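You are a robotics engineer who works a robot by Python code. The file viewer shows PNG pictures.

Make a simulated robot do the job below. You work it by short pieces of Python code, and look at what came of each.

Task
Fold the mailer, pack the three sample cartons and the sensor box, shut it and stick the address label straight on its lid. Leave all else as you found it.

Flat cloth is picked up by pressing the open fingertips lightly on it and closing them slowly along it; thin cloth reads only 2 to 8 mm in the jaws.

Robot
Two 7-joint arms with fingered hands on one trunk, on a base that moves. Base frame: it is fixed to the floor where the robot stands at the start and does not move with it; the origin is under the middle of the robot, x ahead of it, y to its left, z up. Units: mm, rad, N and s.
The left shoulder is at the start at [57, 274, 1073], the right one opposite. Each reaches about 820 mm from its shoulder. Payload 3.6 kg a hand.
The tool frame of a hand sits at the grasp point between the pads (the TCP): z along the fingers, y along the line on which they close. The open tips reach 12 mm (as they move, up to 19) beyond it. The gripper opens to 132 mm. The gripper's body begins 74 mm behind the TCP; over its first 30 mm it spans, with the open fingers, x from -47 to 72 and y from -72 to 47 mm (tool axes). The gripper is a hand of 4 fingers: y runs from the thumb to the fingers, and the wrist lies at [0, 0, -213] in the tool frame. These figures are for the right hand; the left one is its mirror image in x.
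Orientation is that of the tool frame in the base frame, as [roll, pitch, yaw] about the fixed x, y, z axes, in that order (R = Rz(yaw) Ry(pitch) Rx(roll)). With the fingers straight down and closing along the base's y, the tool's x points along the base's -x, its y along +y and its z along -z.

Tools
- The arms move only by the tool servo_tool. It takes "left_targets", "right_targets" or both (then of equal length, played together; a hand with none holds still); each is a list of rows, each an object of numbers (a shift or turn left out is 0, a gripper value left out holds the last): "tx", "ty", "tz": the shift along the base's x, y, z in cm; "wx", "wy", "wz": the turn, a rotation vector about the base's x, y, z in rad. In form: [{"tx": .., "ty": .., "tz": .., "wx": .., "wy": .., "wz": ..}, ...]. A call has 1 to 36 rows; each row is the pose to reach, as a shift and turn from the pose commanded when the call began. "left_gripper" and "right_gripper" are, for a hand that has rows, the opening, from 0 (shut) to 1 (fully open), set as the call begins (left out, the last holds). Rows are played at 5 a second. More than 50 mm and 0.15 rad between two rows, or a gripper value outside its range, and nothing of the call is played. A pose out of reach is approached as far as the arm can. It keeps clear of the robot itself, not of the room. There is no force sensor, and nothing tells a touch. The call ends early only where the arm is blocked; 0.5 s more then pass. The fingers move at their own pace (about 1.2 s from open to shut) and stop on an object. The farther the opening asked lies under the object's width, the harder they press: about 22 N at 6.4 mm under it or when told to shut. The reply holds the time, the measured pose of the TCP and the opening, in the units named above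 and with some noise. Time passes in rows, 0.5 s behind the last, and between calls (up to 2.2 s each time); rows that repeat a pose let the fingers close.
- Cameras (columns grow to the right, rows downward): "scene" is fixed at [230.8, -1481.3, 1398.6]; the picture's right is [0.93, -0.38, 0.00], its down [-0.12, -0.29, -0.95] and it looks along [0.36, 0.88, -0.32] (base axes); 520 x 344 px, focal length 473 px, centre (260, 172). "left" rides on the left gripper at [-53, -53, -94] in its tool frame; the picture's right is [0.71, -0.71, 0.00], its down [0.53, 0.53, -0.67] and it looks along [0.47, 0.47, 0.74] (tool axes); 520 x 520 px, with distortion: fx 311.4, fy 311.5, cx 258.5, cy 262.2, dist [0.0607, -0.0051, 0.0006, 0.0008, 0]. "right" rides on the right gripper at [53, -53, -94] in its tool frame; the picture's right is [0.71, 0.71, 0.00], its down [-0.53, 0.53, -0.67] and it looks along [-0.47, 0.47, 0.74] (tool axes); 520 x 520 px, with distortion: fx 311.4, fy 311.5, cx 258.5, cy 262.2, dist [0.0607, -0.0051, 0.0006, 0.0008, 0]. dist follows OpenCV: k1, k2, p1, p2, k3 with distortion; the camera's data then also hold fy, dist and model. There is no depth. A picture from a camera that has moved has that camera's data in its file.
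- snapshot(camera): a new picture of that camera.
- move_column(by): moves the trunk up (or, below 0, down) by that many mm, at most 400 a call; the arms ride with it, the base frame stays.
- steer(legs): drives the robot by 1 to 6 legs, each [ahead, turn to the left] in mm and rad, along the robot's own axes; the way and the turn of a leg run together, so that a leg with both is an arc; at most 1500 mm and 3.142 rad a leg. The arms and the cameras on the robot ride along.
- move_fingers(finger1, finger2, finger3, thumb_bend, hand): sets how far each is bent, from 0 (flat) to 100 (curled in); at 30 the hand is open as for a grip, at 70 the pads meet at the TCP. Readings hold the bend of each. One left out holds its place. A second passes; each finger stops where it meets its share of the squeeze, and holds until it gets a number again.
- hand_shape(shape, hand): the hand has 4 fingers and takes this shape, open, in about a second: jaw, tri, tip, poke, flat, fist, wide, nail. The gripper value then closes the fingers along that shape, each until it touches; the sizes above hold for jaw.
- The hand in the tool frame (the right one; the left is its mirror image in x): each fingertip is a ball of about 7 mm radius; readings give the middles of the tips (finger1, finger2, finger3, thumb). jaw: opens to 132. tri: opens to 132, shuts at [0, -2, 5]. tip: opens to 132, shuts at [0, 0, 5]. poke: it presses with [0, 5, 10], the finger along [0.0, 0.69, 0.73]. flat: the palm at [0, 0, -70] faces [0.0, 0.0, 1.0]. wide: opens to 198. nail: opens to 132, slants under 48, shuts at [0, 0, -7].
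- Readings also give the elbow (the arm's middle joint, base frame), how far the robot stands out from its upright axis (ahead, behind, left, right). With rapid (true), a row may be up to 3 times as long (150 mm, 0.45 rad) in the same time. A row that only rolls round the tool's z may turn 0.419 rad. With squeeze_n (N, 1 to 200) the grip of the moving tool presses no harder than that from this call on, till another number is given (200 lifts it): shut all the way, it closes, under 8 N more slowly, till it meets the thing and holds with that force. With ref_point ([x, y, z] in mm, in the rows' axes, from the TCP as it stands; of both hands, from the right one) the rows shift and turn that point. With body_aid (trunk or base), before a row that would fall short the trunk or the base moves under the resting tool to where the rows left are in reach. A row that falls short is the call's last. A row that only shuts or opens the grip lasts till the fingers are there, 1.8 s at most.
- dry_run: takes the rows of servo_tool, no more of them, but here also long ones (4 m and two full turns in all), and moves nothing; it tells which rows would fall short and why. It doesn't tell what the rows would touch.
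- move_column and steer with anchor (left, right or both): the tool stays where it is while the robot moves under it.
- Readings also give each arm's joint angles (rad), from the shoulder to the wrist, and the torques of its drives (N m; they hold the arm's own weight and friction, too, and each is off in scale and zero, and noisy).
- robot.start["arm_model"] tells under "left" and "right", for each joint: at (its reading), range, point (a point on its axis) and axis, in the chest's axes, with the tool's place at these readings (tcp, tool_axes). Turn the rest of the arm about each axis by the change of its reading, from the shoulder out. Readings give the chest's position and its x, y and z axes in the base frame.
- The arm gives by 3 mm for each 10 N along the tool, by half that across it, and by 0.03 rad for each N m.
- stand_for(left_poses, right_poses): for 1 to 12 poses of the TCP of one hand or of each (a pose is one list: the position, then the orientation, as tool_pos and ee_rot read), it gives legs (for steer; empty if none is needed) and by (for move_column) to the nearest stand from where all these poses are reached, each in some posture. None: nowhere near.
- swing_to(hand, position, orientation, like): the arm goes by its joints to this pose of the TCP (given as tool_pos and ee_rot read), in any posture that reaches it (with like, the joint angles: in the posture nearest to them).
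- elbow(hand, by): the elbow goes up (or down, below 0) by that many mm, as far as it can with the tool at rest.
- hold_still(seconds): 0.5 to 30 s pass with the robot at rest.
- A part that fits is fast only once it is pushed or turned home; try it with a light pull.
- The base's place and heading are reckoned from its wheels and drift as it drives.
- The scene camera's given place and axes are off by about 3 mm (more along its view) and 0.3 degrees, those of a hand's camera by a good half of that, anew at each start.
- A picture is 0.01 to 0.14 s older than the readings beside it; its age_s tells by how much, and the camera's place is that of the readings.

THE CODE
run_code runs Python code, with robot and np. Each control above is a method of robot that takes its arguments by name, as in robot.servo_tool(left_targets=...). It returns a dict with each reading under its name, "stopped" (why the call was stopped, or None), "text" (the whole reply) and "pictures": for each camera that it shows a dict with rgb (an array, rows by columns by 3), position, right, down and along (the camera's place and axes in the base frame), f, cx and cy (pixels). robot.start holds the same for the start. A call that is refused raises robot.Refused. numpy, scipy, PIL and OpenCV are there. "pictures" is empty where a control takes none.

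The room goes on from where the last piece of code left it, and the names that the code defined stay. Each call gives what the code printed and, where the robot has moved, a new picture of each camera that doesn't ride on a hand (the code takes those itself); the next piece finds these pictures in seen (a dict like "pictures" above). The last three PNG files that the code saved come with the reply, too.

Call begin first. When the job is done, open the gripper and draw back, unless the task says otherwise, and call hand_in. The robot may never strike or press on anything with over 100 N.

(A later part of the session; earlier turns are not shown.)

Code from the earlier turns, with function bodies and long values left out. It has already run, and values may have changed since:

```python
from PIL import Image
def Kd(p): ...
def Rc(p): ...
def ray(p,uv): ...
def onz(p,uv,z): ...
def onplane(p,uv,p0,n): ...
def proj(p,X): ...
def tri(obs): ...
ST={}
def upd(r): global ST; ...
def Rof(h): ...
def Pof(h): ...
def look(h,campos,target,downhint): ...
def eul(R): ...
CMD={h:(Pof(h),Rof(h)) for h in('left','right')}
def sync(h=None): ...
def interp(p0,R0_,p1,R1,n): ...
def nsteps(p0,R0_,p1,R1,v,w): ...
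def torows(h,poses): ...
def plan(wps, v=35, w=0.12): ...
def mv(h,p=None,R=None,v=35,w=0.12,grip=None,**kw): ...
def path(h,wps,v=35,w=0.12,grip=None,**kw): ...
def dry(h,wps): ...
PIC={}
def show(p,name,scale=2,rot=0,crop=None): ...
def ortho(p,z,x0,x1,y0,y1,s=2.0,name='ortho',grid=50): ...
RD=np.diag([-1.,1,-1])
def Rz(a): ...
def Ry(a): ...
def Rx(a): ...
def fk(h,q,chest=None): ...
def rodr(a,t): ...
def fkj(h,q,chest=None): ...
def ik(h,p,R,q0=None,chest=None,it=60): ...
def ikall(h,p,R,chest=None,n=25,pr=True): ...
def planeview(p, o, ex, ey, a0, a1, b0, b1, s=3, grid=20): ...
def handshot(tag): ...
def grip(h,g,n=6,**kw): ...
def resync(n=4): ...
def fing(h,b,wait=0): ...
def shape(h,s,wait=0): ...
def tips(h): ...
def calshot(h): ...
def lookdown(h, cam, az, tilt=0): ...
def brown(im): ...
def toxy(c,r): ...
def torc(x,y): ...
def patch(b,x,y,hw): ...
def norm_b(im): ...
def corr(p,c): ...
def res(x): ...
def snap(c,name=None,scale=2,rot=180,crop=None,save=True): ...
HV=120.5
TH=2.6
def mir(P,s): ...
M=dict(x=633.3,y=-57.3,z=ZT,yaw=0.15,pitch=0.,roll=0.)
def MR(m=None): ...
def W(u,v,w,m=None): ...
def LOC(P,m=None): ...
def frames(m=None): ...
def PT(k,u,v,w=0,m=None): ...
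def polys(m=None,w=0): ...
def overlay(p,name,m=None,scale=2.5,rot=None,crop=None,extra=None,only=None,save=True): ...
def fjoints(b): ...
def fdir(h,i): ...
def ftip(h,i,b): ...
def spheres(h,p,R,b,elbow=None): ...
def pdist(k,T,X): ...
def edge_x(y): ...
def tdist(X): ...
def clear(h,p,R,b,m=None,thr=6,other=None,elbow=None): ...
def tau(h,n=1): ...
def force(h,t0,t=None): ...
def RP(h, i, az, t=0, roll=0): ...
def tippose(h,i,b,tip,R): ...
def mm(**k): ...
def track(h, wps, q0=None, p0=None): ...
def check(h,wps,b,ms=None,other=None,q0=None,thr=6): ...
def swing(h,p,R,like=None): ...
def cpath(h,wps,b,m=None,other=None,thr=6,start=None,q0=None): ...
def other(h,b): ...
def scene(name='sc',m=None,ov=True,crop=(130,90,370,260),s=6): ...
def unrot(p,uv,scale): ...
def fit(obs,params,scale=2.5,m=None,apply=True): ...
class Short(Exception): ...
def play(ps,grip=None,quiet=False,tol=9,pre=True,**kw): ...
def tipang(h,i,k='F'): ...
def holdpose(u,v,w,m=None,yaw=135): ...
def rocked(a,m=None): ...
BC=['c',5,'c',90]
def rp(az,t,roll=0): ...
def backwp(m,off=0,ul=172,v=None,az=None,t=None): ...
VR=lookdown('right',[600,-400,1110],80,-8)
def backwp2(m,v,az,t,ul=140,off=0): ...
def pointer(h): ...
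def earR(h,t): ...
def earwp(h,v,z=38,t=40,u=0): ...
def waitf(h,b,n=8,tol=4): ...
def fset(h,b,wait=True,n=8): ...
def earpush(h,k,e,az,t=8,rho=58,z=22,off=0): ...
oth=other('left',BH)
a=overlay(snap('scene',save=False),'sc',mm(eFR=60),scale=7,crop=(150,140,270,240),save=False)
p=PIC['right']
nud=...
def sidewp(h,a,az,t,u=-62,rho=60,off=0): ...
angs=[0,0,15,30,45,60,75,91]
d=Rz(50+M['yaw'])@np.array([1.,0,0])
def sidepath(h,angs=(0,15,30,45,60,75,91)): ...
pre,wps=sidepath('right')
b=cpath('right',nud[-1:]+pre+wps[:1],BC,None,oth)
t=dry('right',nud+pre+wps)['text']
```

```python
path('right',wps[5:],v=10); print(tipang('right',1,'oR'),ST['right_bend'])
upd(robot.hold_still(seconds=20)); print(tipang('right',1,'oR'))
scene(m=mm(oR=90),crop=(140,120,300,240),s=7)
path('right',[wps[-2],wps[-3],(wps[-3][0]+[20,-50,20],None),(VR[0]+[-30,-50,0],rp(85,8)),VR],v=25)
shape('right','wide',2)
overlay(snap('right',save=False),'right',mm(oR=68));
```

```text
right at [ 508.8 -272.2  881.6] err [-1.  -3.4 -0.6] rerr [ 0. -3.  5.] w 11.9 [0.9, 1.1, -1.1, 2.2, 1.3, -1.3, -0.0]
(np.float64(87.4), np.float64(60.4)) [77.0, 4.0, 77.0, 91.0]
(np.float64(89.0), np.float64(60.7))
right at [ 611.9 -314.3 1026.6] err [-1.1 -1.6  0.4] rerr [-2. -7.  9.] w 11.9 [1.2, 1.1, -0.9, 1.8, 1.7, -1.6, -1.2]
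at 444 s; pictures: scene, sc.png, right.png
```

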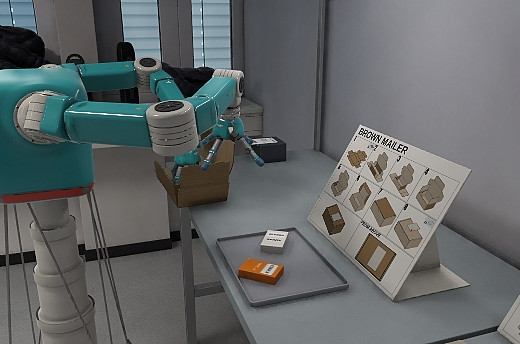

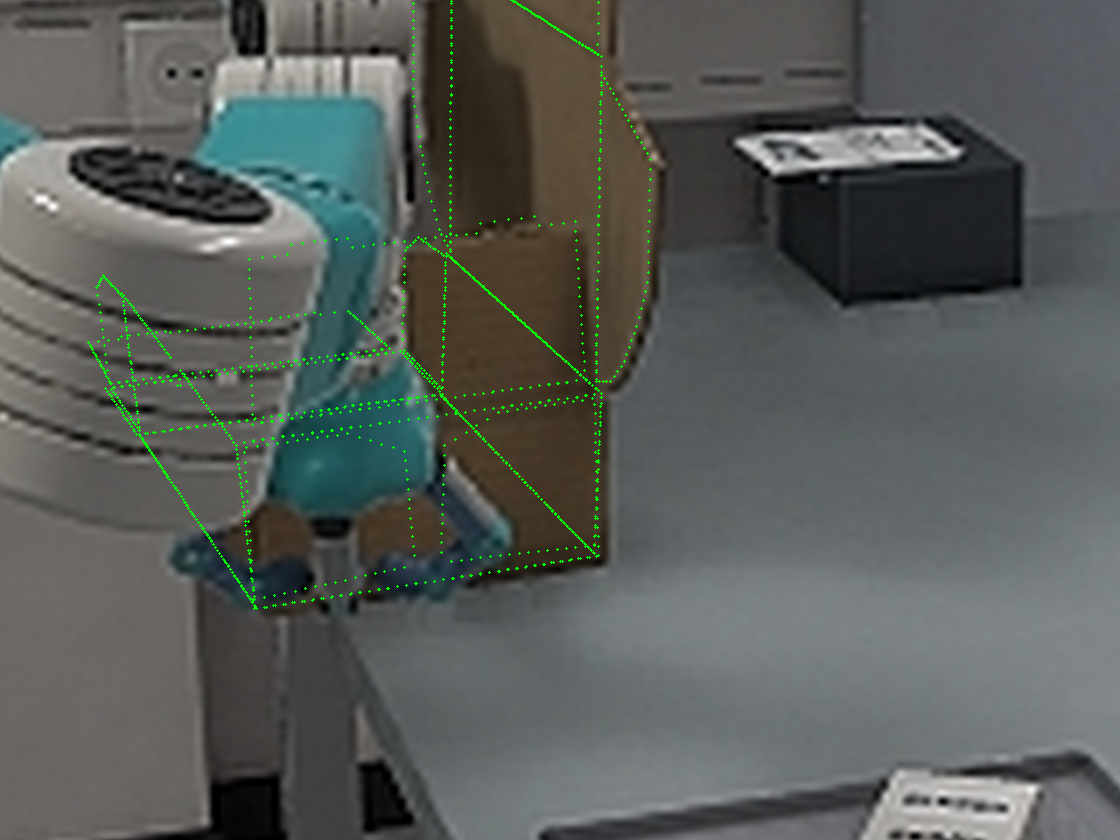

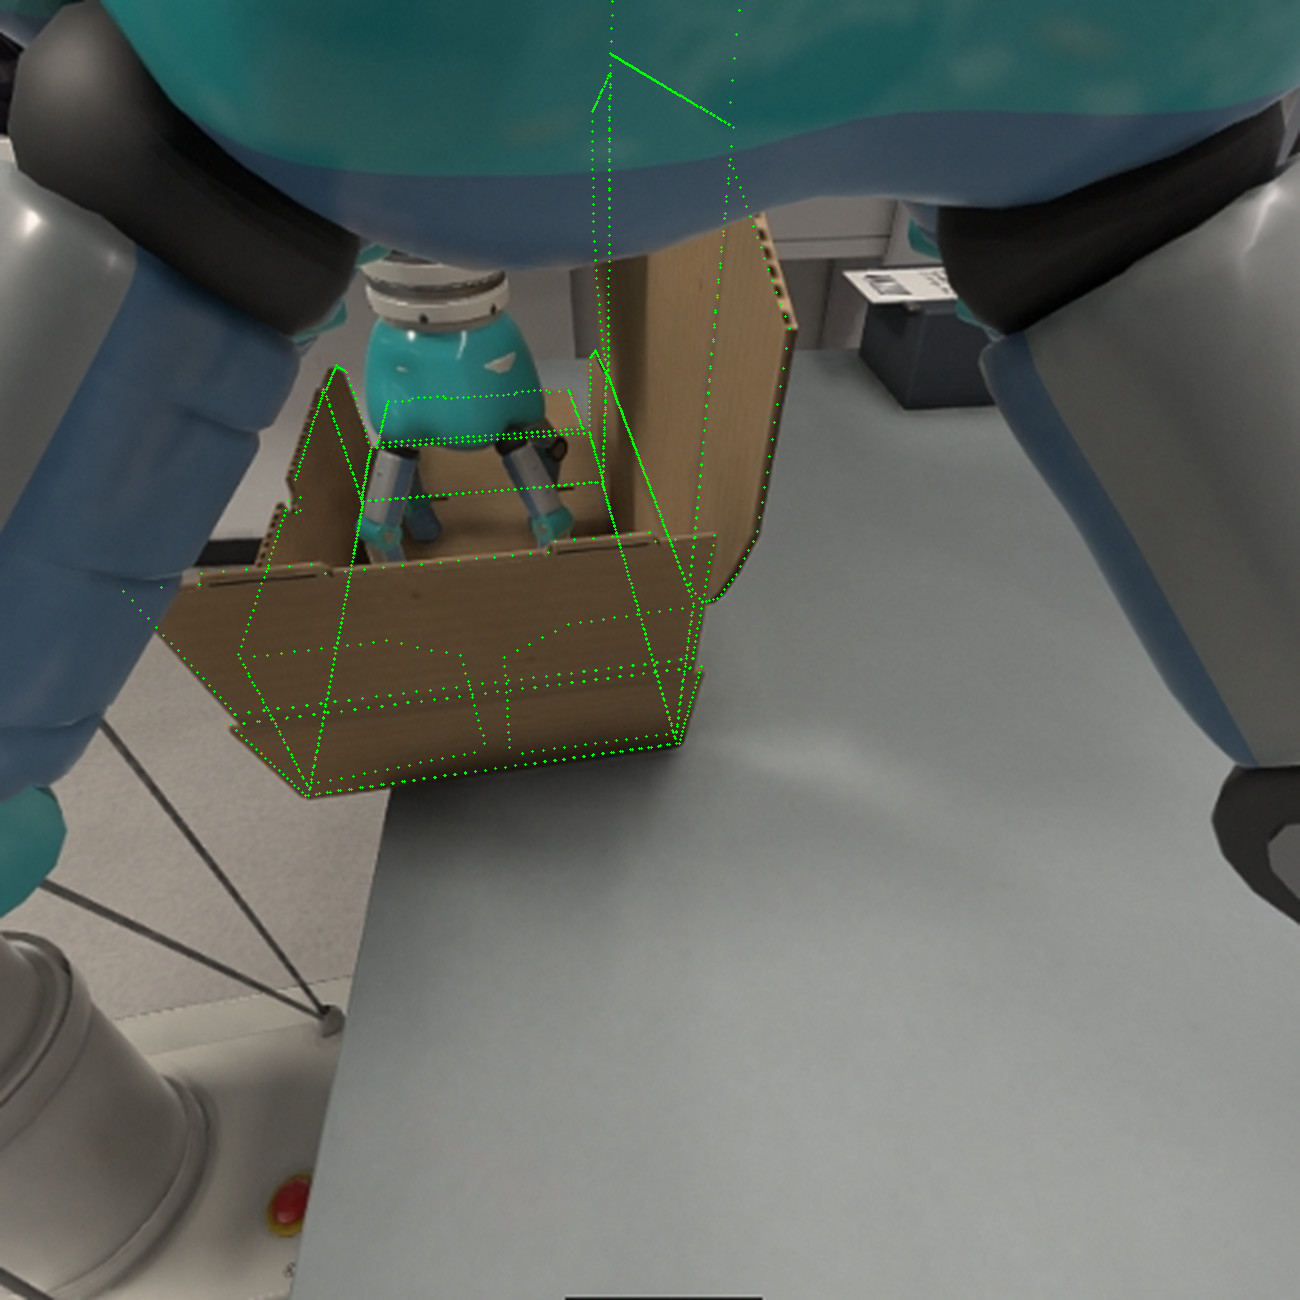

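```python
M.update(oR=68,F=85.5)
def rollR(h): return MR()@Rz(45 if h=='right' else 135)@RD
def rollwp(h,s,z,u=0,bi=30):
    # s,z: centre of the inner pair of fingertips (s inward from the side crease)
    sg=1 if h=='left' else -1; r=fjoints(bi)[2][0]/np.sqrt(2)
    return (W(u,sg*(HV-(s-r)),z+5),rollR(h))
def rollpt(h,phi,o=90,rho=50,off=0):
    n='L' if h=='left' else 'R'; sg=1 if h=='left' else -1
    m=mm(**{'o'+n:o,'s'+n:phi/2,'i'+n:phi/2}); L=LOC(PT('i'+n,0,sg*(203.8+rho),-TH-7.3-off,m)); return HV-sg*L[1],L[2],m
BR=[57,30,30,57]
seq=[rollpt('right',0,68,off=18),rollpt('right',0,68),rollpt('right',12,80),rollpt('right',25,90),rollpt('right',45),rollpt('right',65),rollpt('right',85),rollpt('right',100,rho=52),rollpt('right',115,rho=56),rollpt('right',130,rho=62)]
wps=[rollwp('right',s,z) for s,z,m in seq]
print([(round(s),round(z)) for s,z,m in seq])
check('right',wps,BR,[m for s,z,m in seq],oth,thr=8)
print(LOC(np.array([wps[-1][0]+wps[-1][1]@ftip('right',i,BR[i]) for i in range(4)])))
pre=[(VR[0]+[-20,-30,20],wps[0][1])]
cpath('right',pre+wps[:1],BR,None,oth); dry('right',pre+wps);
```

```text
[(-75, 112), (-58, 119), (-21, 131), (15, 131), (32, 123), (46, 110), (54, 93), (58, 79), (61, 63), (60, 44)]
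0 [ 573.7 -298.9  970.1] e0 [1.3, 1.1, -1.1, 1.9, 1.6, -1.6, -1.2] []
1 [ 573.4 -282.3  976.8] e0 [1.3, 1.0, -1.2, 1.9, 1.6, -1.6, -1.2] ['iR/f2.1 -6']
2 [ 572.8 -244.9  988.8] e0 [1.4, 1.0, -1.2, 1.9, 1.6, -1.6, -1.1] ['iR/f1.2 -0']
3 [ 572.2 -209.4  988.5] e0 [1.5, 0.9, -1.3, 1.9, 1.6, -1.5, -1.1] ['iR/f1.3 -0']
4 [ 571.9 -192.2  980.6] e0 [1.5, 0.8, -1.3, 1.9, 1.6, -1.5, -1.0] ['iR/f1.3 -0']
5 [ 571.7 -178.7  967.5] e0 [1.5, 0.8, -1.3, 1.8, 1.6, -1.5, -1.0] ['iR/f1.3 0']
6 [ 571.5 -170.2  950.7] e0 [1.5, 0.7, -1.4, 1.8, 1.6, -1.5, -1.0] ['iR/f2.3 -0']
7 [ 571.5 -165.9  936.5] e0 [1.5, 0.7, -1.4, 1.8, 1.6, -1.4, -1.0] ['oR/f3.3 6', 'sR/f3.3 6', 'iR/f1.3 -0']
8 [ 571.4 -163.7  920.4] e0 [1.5, 0.7, -1.4, 1.8, 1.5, -1.4, -1.0] ['eFR/f0.3 7', 'eBR/f3.3 2', 'oR/f3.3 3', 'sR/f0.2 8', 'iR/f1.3 0', 'HAND f2.3/f2.0 38']
9 [ 571.4 -164.6  902.1] e0 [1.4, 0.7, -1.5, 1.8, 1.5, -1.4, -1.0] ['eBR/f3.3 3', 'oR/f3.3 4', 'iR/f1.3 0', 'HAND f2.2/f2.0 36']
[[ -20.4 -132.7   44.4]
 [ -51.6  -60.7   44.4]
 [  51.6  -60.7   44.4]
 [  20.4 -132.7   44.4]]
clear: {} ik err [0, 0]
every row is in reach
right fingertips at the last pose, as now bent (base frame): [[499.0, -241.0, 918.0], [496.0, -95.0, 919.0], [643.0, -91.0, 920.0], [646.0, -238.0, 919.0]]
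at 444 s; pictures: scene
```

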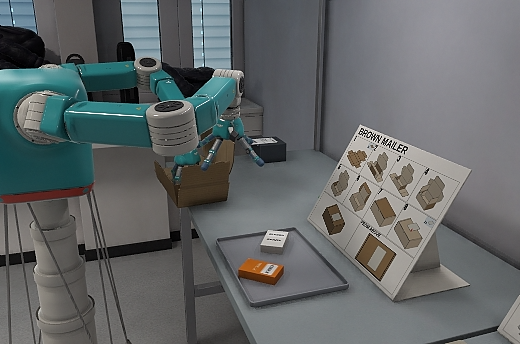

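```python
path('right',pre); fset('right',BR)
path('right',wps[:1],v=25)
path('right',wps[1:7],v=10); print(ST['right_bend'],LOC(tips('right')))
scene(m=seq[6][2],crop=(140,120,300,240),s=7)
overlay(snap('right',save=False),'right',seq[6][2],scale=2);
```

```text
right at [ 593.8 -343.7 1045.1] err [ 0.8 -1.  -1.1] rerr [ 4. -2.  3.] w 195.9 [1.3, 1.2, -1.0, 1.8, 1.7, -1.8, -1.4]
right bend [56.0, 20.0, 30.0, 56.0]
right at [ 575.3 -298.8  969. ] err [ 1.6  0.1 -1.1] rerr [ 3.  2. -1.] w 27.1 [1.2, 1.1, -1.0, 1.9, 1.5, -1.6, -1.2]
right at [ 571.3 -173.   950.9] err [-0.2 -2.8  0.2] rerr [ 3. -2.  5.] w 27.0 [1.3, 0.7, -1.1, 1.8, 1.4, -1.7, -1.0]
[56.0, 16.0, 27.0, 56.0] [[ -21.  -142.4   93.6]
 [ -60.8  -61.    97.9]
 [  53.3  -66.9   95. ]
 [  20.6 -140.5   93.5]]
at 455 s; pictures: scene, sc.png, right.png
```

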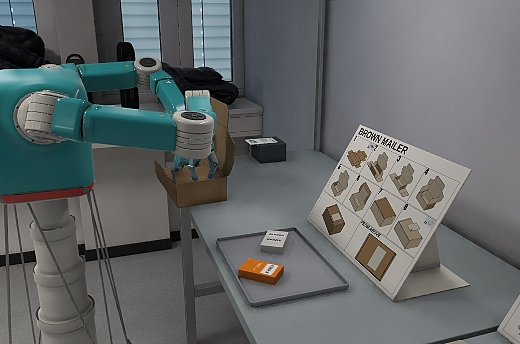

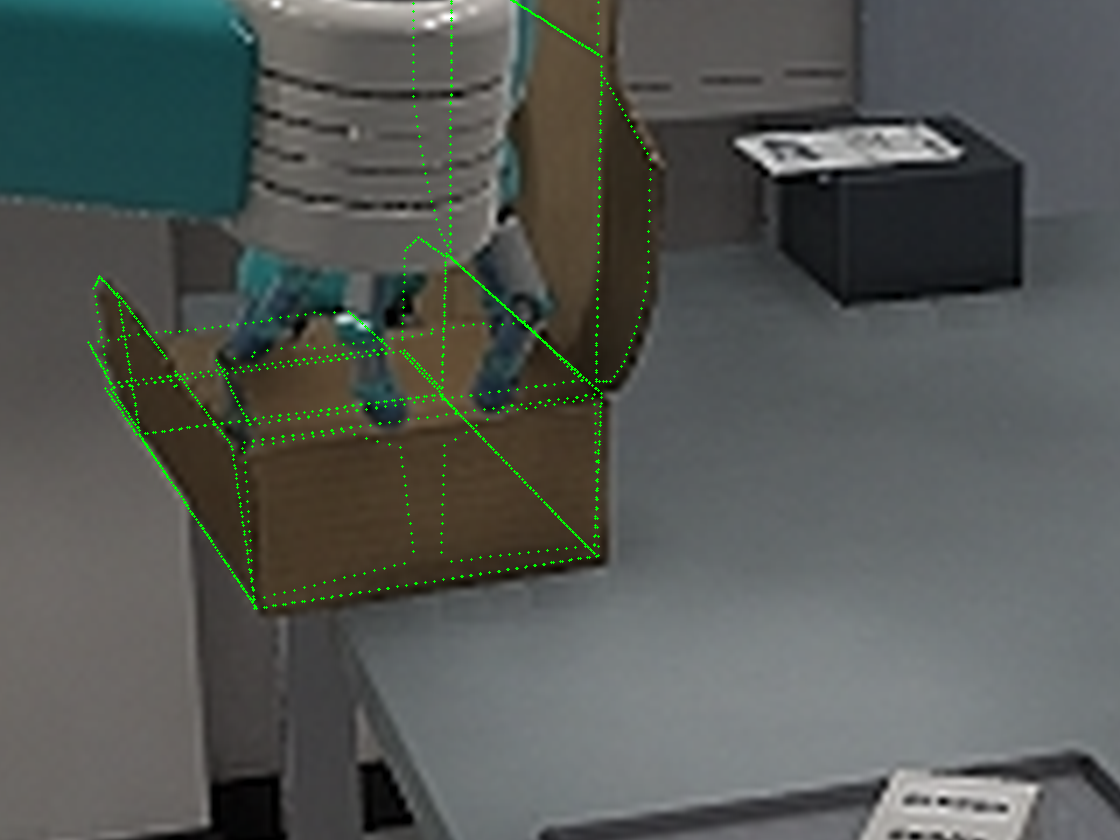

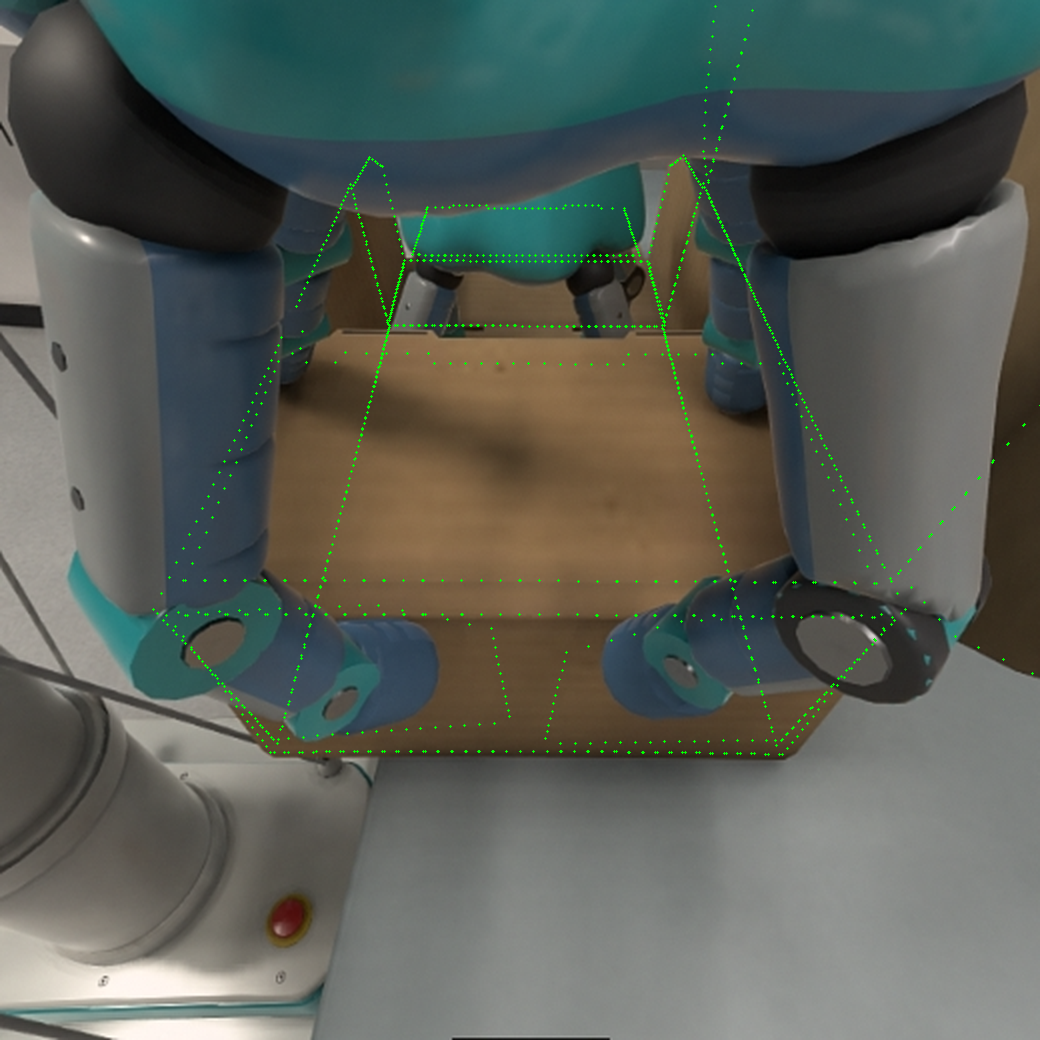

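```python
fset('right',[None,32,32,None],n=4); print(ST['right_fingertips'],LOC(tips('right')))
```

```text
right bend [56.0, 30.0, 29.0, 56.0]
[[30.0, -0.5, 4.4], [-0.5, 73.1, 5.5], [-73.6, 0.2, 2.2], [-0.6, -28.7, 4.6]] [[ -21.2 -142.4   93.9]
 [ -52.2  -69.    93.1]
 [  51.   -68.    96.1]
 [  20.4 -140.3   93.5]]
at 457 s; pictures: scene
```

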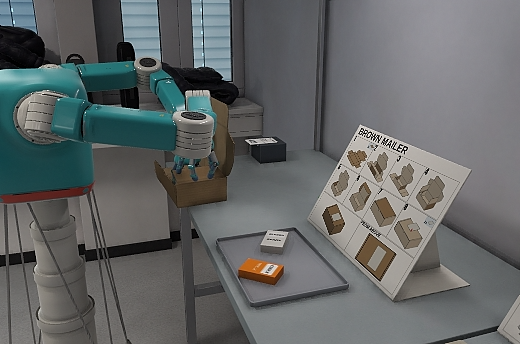

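```python
path('right',wps[7:8],v=6); print(ST['right_bend'],LOC(tips('right')))
a=overlay(snap('right',save=False),'right',seq[7][2],scale=1.8,save=False)
path('right',wps[8:],v=6); print(ST['right_bend'],LOC(tips('right')))
b=overlay(snap('right',save=False),'right',seq[9][2],scale=1.8,save=False)
Image.fromarray(np.hstack([a,b])).save('right.png')
overlay(snap('left',save=False),'left',seq[9][2],scale=2);
```

```text
right at [ 570.6 -167.6  936.3] err [-0.9 -1.7 -0.2] rerr [2. 5. 8.] w 27.1 [1.3, 0.7, -1.1, 1.8, 1.4, -1.6, -1.0]
[56.0, 31.0, 29.0, 56.0] [[ -21.6 -137.1   79.2]
 [ -51.   -65.5   79.2]
 [  50.3  -62.7   81.6]
 [  20.8 -136.4   79.2]]
right at [ 570.6 -166.   901.3] err [-0.8 -1.4 -0.8] rerr [5. 6. 7.] w 27.1 [1.2, 0.6, -1.2, 1.8, 1.4, -1.6, -1.0]
[56.0, 31.0, 29.0, 56.0] [[ -21.6 -135.4   44.2]
 [ -50.9  -63.9   44.4]
 [  50.4  -61.2   46.7]
 [  20.8 -134.8   44.1]]
at 460 s; pictures: scene, right.png, left.png
```

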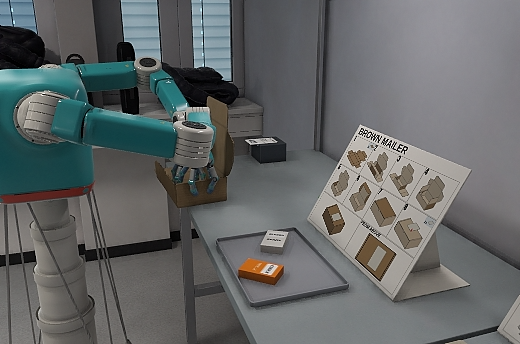

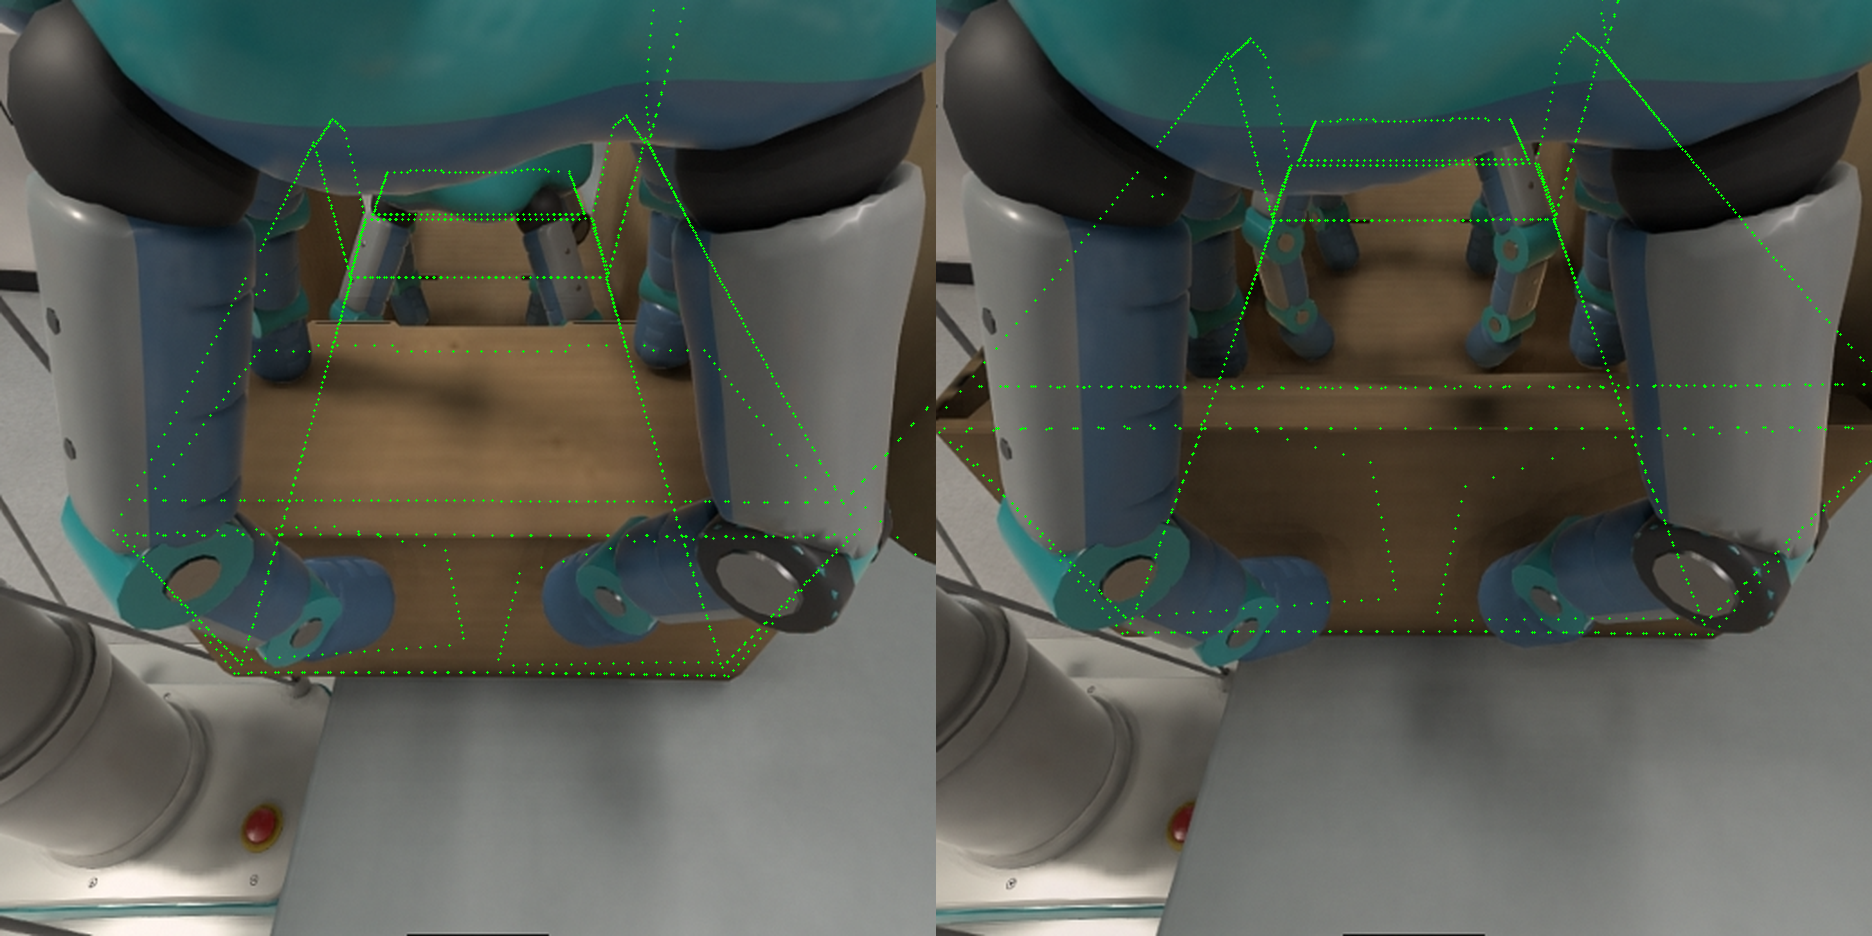

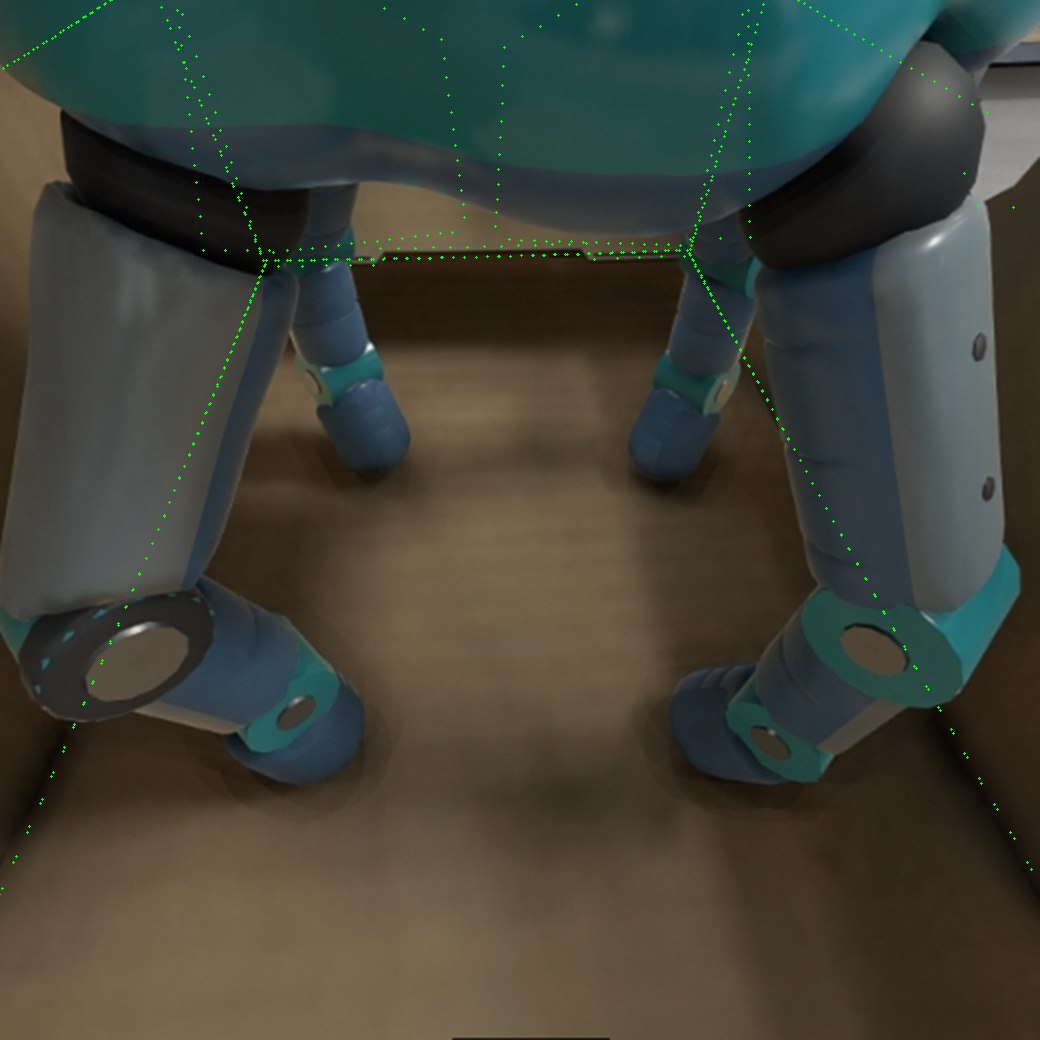

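```python
fset('right',[None,45,45,None],n=5); print(LOC(tips('right')))
mv('right',W(0,-HV+8,35),v=6)
fset('right',[None,56,56,None],n=5); print(LOC(tips('right')))
overlay(snap('left',save=False),'left',mm(oR=90,sR=90,iR=70),scale=2);
overlay(snap('right',save=False),'right',mm(oR=90,sR=90,iR=70),scale=2);
```

```text
right bend [56.0, 35.0, 44.0, 56.0]
[[ -21.2 -135.9   44. ]
 [ -46.9  -68.9   42.9]
 [  33.5  -79.6   41.2]
 [  21.1 -135.1   44.1]]
right at [ 571.4 -166.2  886.9] err [-0.  -1.4 -0.8] rerr [ 2.  2. 10.] w 26.9 [1.2, 0.6, -1.2, 1.8, 1.3, -1.6, -1.0]
right bend [56.0, 54.0, 56.0, 56.0]
[[ -20.8 -135.6   30.5]
 [ -23.4  -91.4   29. ]
 [  21.4  -91.    30.6]
 [  21.5 -134.8   30.6]]
at 466 s; pictures: scene, left.png, right.png
```

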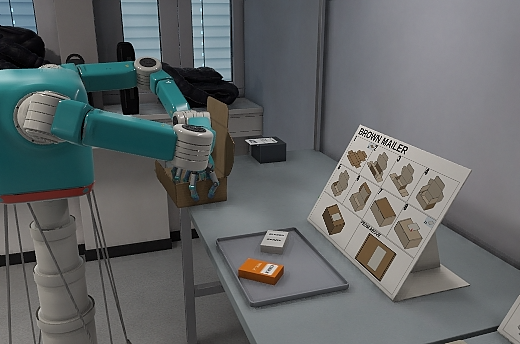

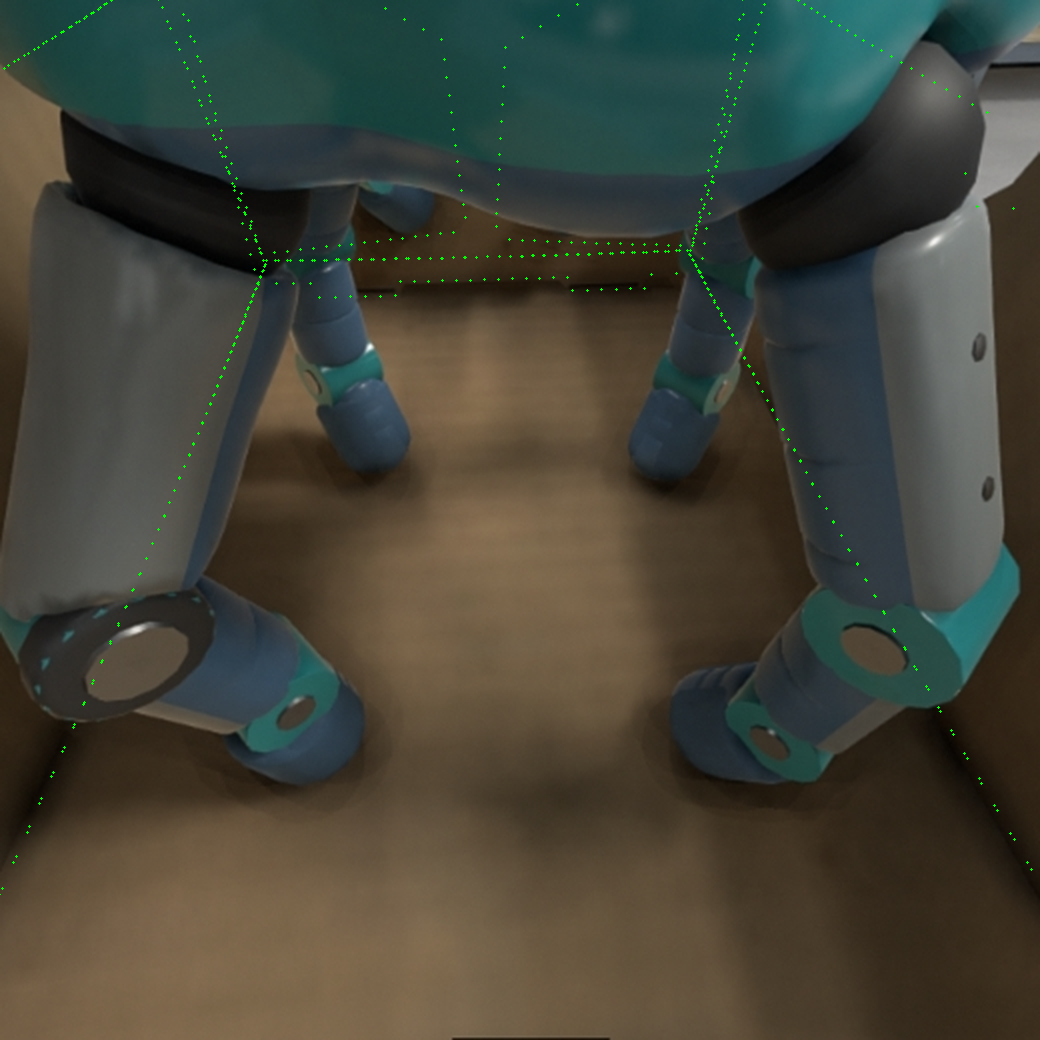

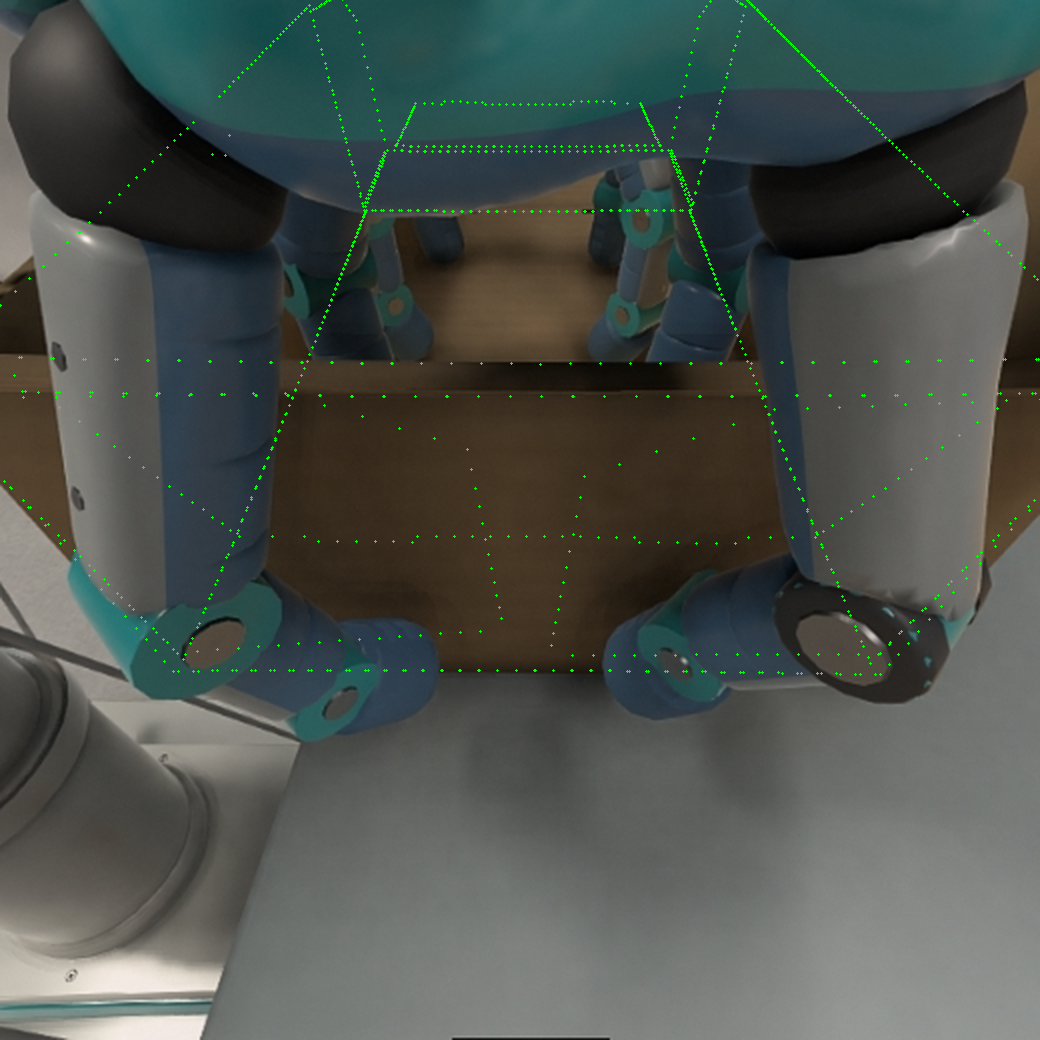

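```python
mv('right',W(0,-HV+5.5,32),v=4)
fset('right',[62,None,None,62],n=3,); print(LOC(tips('right')))
fset('right',[None,63,63,None],n=3); print(LOC(tips('right')))
a=overlay(snap('left',save=False),'left',mm(oR=90,sR=90,iR=90),scale=4,crop=(150,70,370,190),save=False)
fset('right',[None,68,68,None],n=3); print(LOC(tips('right')))
b=overlay(snap('left',save=False),'left',mm(oR=90,sR=90,iR=90),scale=4,crop=(150,70,370,190),save=False)
Image.fromarray(np.vstack([a,b])).save('left.png')
overlay(snap('right',save=False),'right',mm(oR=90,sR=90,iR=90),scale=2);
```

```text
right at [ 570.5 -165.4  886. ] err [-1.   1.9  1.3] rerr [ 9.  1. 12.] w 26.9 [1.2, 0.6, -1.2, 1.8, 1.3, -1.6, -1.0]
right bend [62.0, 56.0, 58.0, 62.0]
[[ -15.8 -128.1   27.8]
 [ -22.9  -92.1   27.2]
 [  17.3  -93.6   30.5]
 [  12.7 -127.4   28.3]]
right bend [62.0, 56.0, 57.0, 61.0]
[[ -16.7 -128.8   29.2]
 [ -22.1  -93.    27.9]
 [  17.6  -93.5   27. ]
 [  12.1 -127.5   31.2]]
right bend [62.0, 55.0, 56.0, 65.0]
[[ -13.8 -128.4   28.9]
 [ -22.2  -94.7   25.6]
 [  17.6  -95.1   26.6]
 [  11.9 -128.1   27.5]]
at 473 s; pictures: scene, left.png, right.png
```

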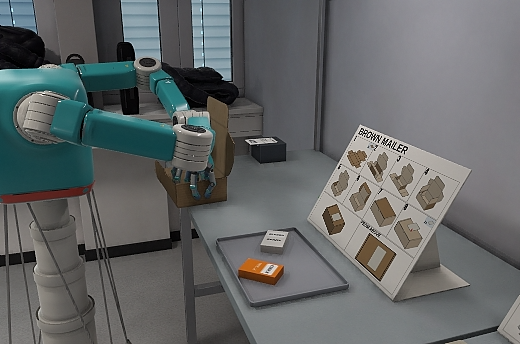

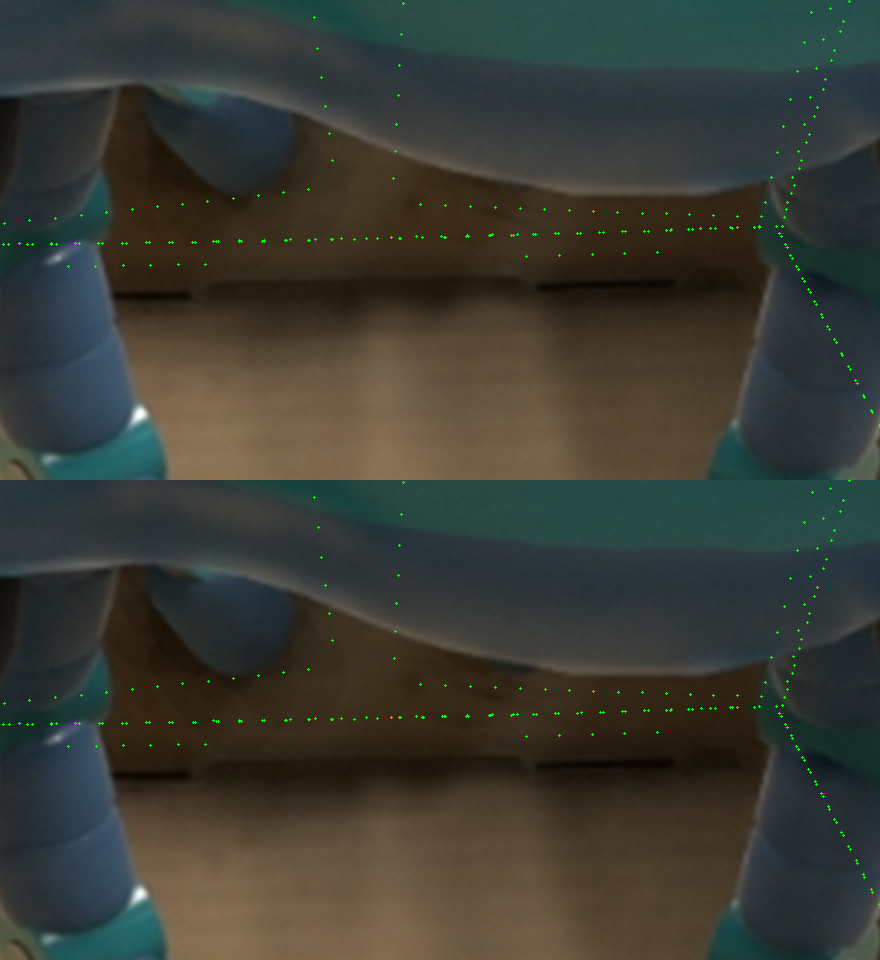

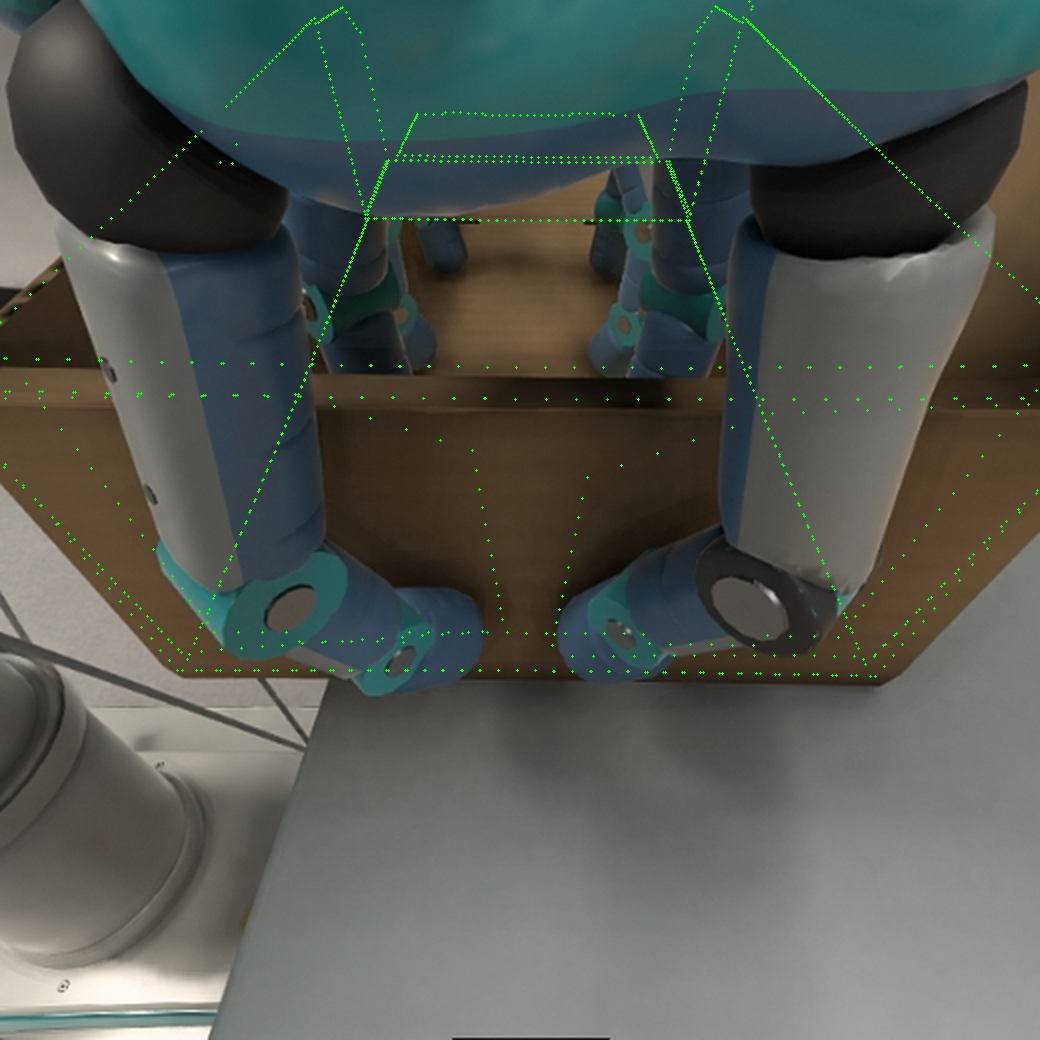

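```python
def lv(m=None): return overlay(snap('left',save=False),'left',m or mm(oR=90,sR=90,iR=90),scale=4,crop=(150,70,370,190),save=False)
mv('right',W(0,-HV+5.5,20),v=4); print(LOC(tips('right')),ST['right_bend'])
a=lv()
grip('right',0.0,n=8); print(LOC(tips('right')),ST['right_bend'],ST['right_shape'],ST['right_grip_width'],Pof('right')-CMD['right'][0])
b=lv()
Image.fromarray(np.vstack([a,b])).save('left.png')
```

```text
right at [ 571.2 -163.   879.5] err [-0.3  4.3  6.8] rerr [19. -5. 11.] w 21.3 [1.2, 0.6, -1.2, 1.8, 1.3, -1.5, -1.0]
[[ -16.7 -128.4   21.6]
 [ -20.2  -90.6   17. ]
 [  18.8  -91.3   17.6]
 [  20.1 -129.7   20.6]] [59.0, 55.0, 56.0, 57.0]
[[ -13.5 -126.    20.5]
 [  -8.  -109.8   20.6]
 [   3.1 -109.6   20.4]
 [   8.7 -126.3   21.3]] [66.0, 71.0, 71.0, 61.0] wide 27.6 [-2.5  0.1  2.6]
at 476 s; pictures: scene, left.png
```

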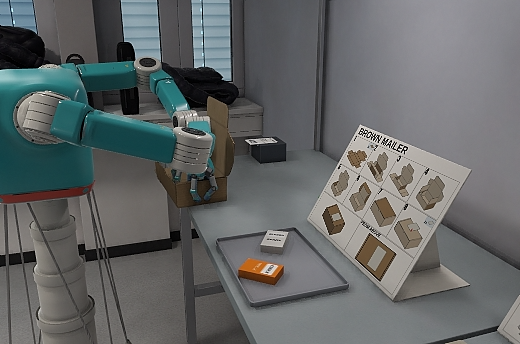

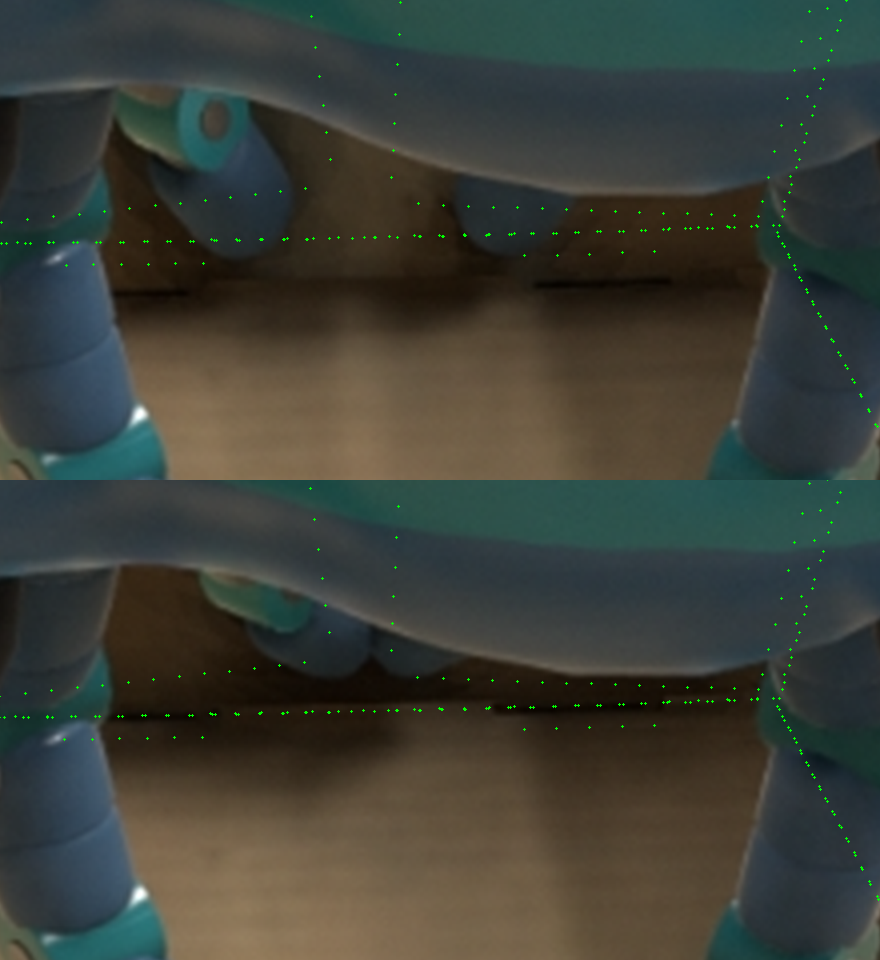

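```python
upd(robot.hold_still(seconds=5))
mv('right',W(0,-HV+4,24),v=4)
fset('right',[45,45,45,45],n=4)
a=lv()
path('right',[(W(0,-HV+4,110),None),(W(0,-HV-10,150),None)],v=20)
b=lv()
Image.fromarray(np.vstack([a,b])).save('left.png')
M.update(oR=90,sR=90,iR=90,F=89,B=89,eFR=90,eBR=90)
mv('right',*VR); shape('right','wide',2)
overlay(snap('right',save=False),'right');
```

```text
right at [ 568.7 -167.7  875.6] err [-2.8  1.1 -1.1] rerr [ 8. -0. 15.] w 27.3 [1.2, 0.6, -1.2, 1.8, 1.3, -1.5, -1.1]
right bend [45.0, 46.0, 46.0, 45.0]
right at [ 572.  -183.9 1001.1] err [ 0.3 -1.2 -1.6] rerr [ 2. -1.  6.] w 51.7 [1.4, 0.7, -1.1, 1.8, 1.5, -1.7, -1.0]
right at [ 611.2 -312.7 1026.7] err [-1.8  0.   0.5] rerr [-1. -5.  5.] w 51.8 [1.2, 1.1, -0.9, 1.8, 1.6, -1.6, -1.2]
at 490 s; pictures: scene, left.png, right.png
```

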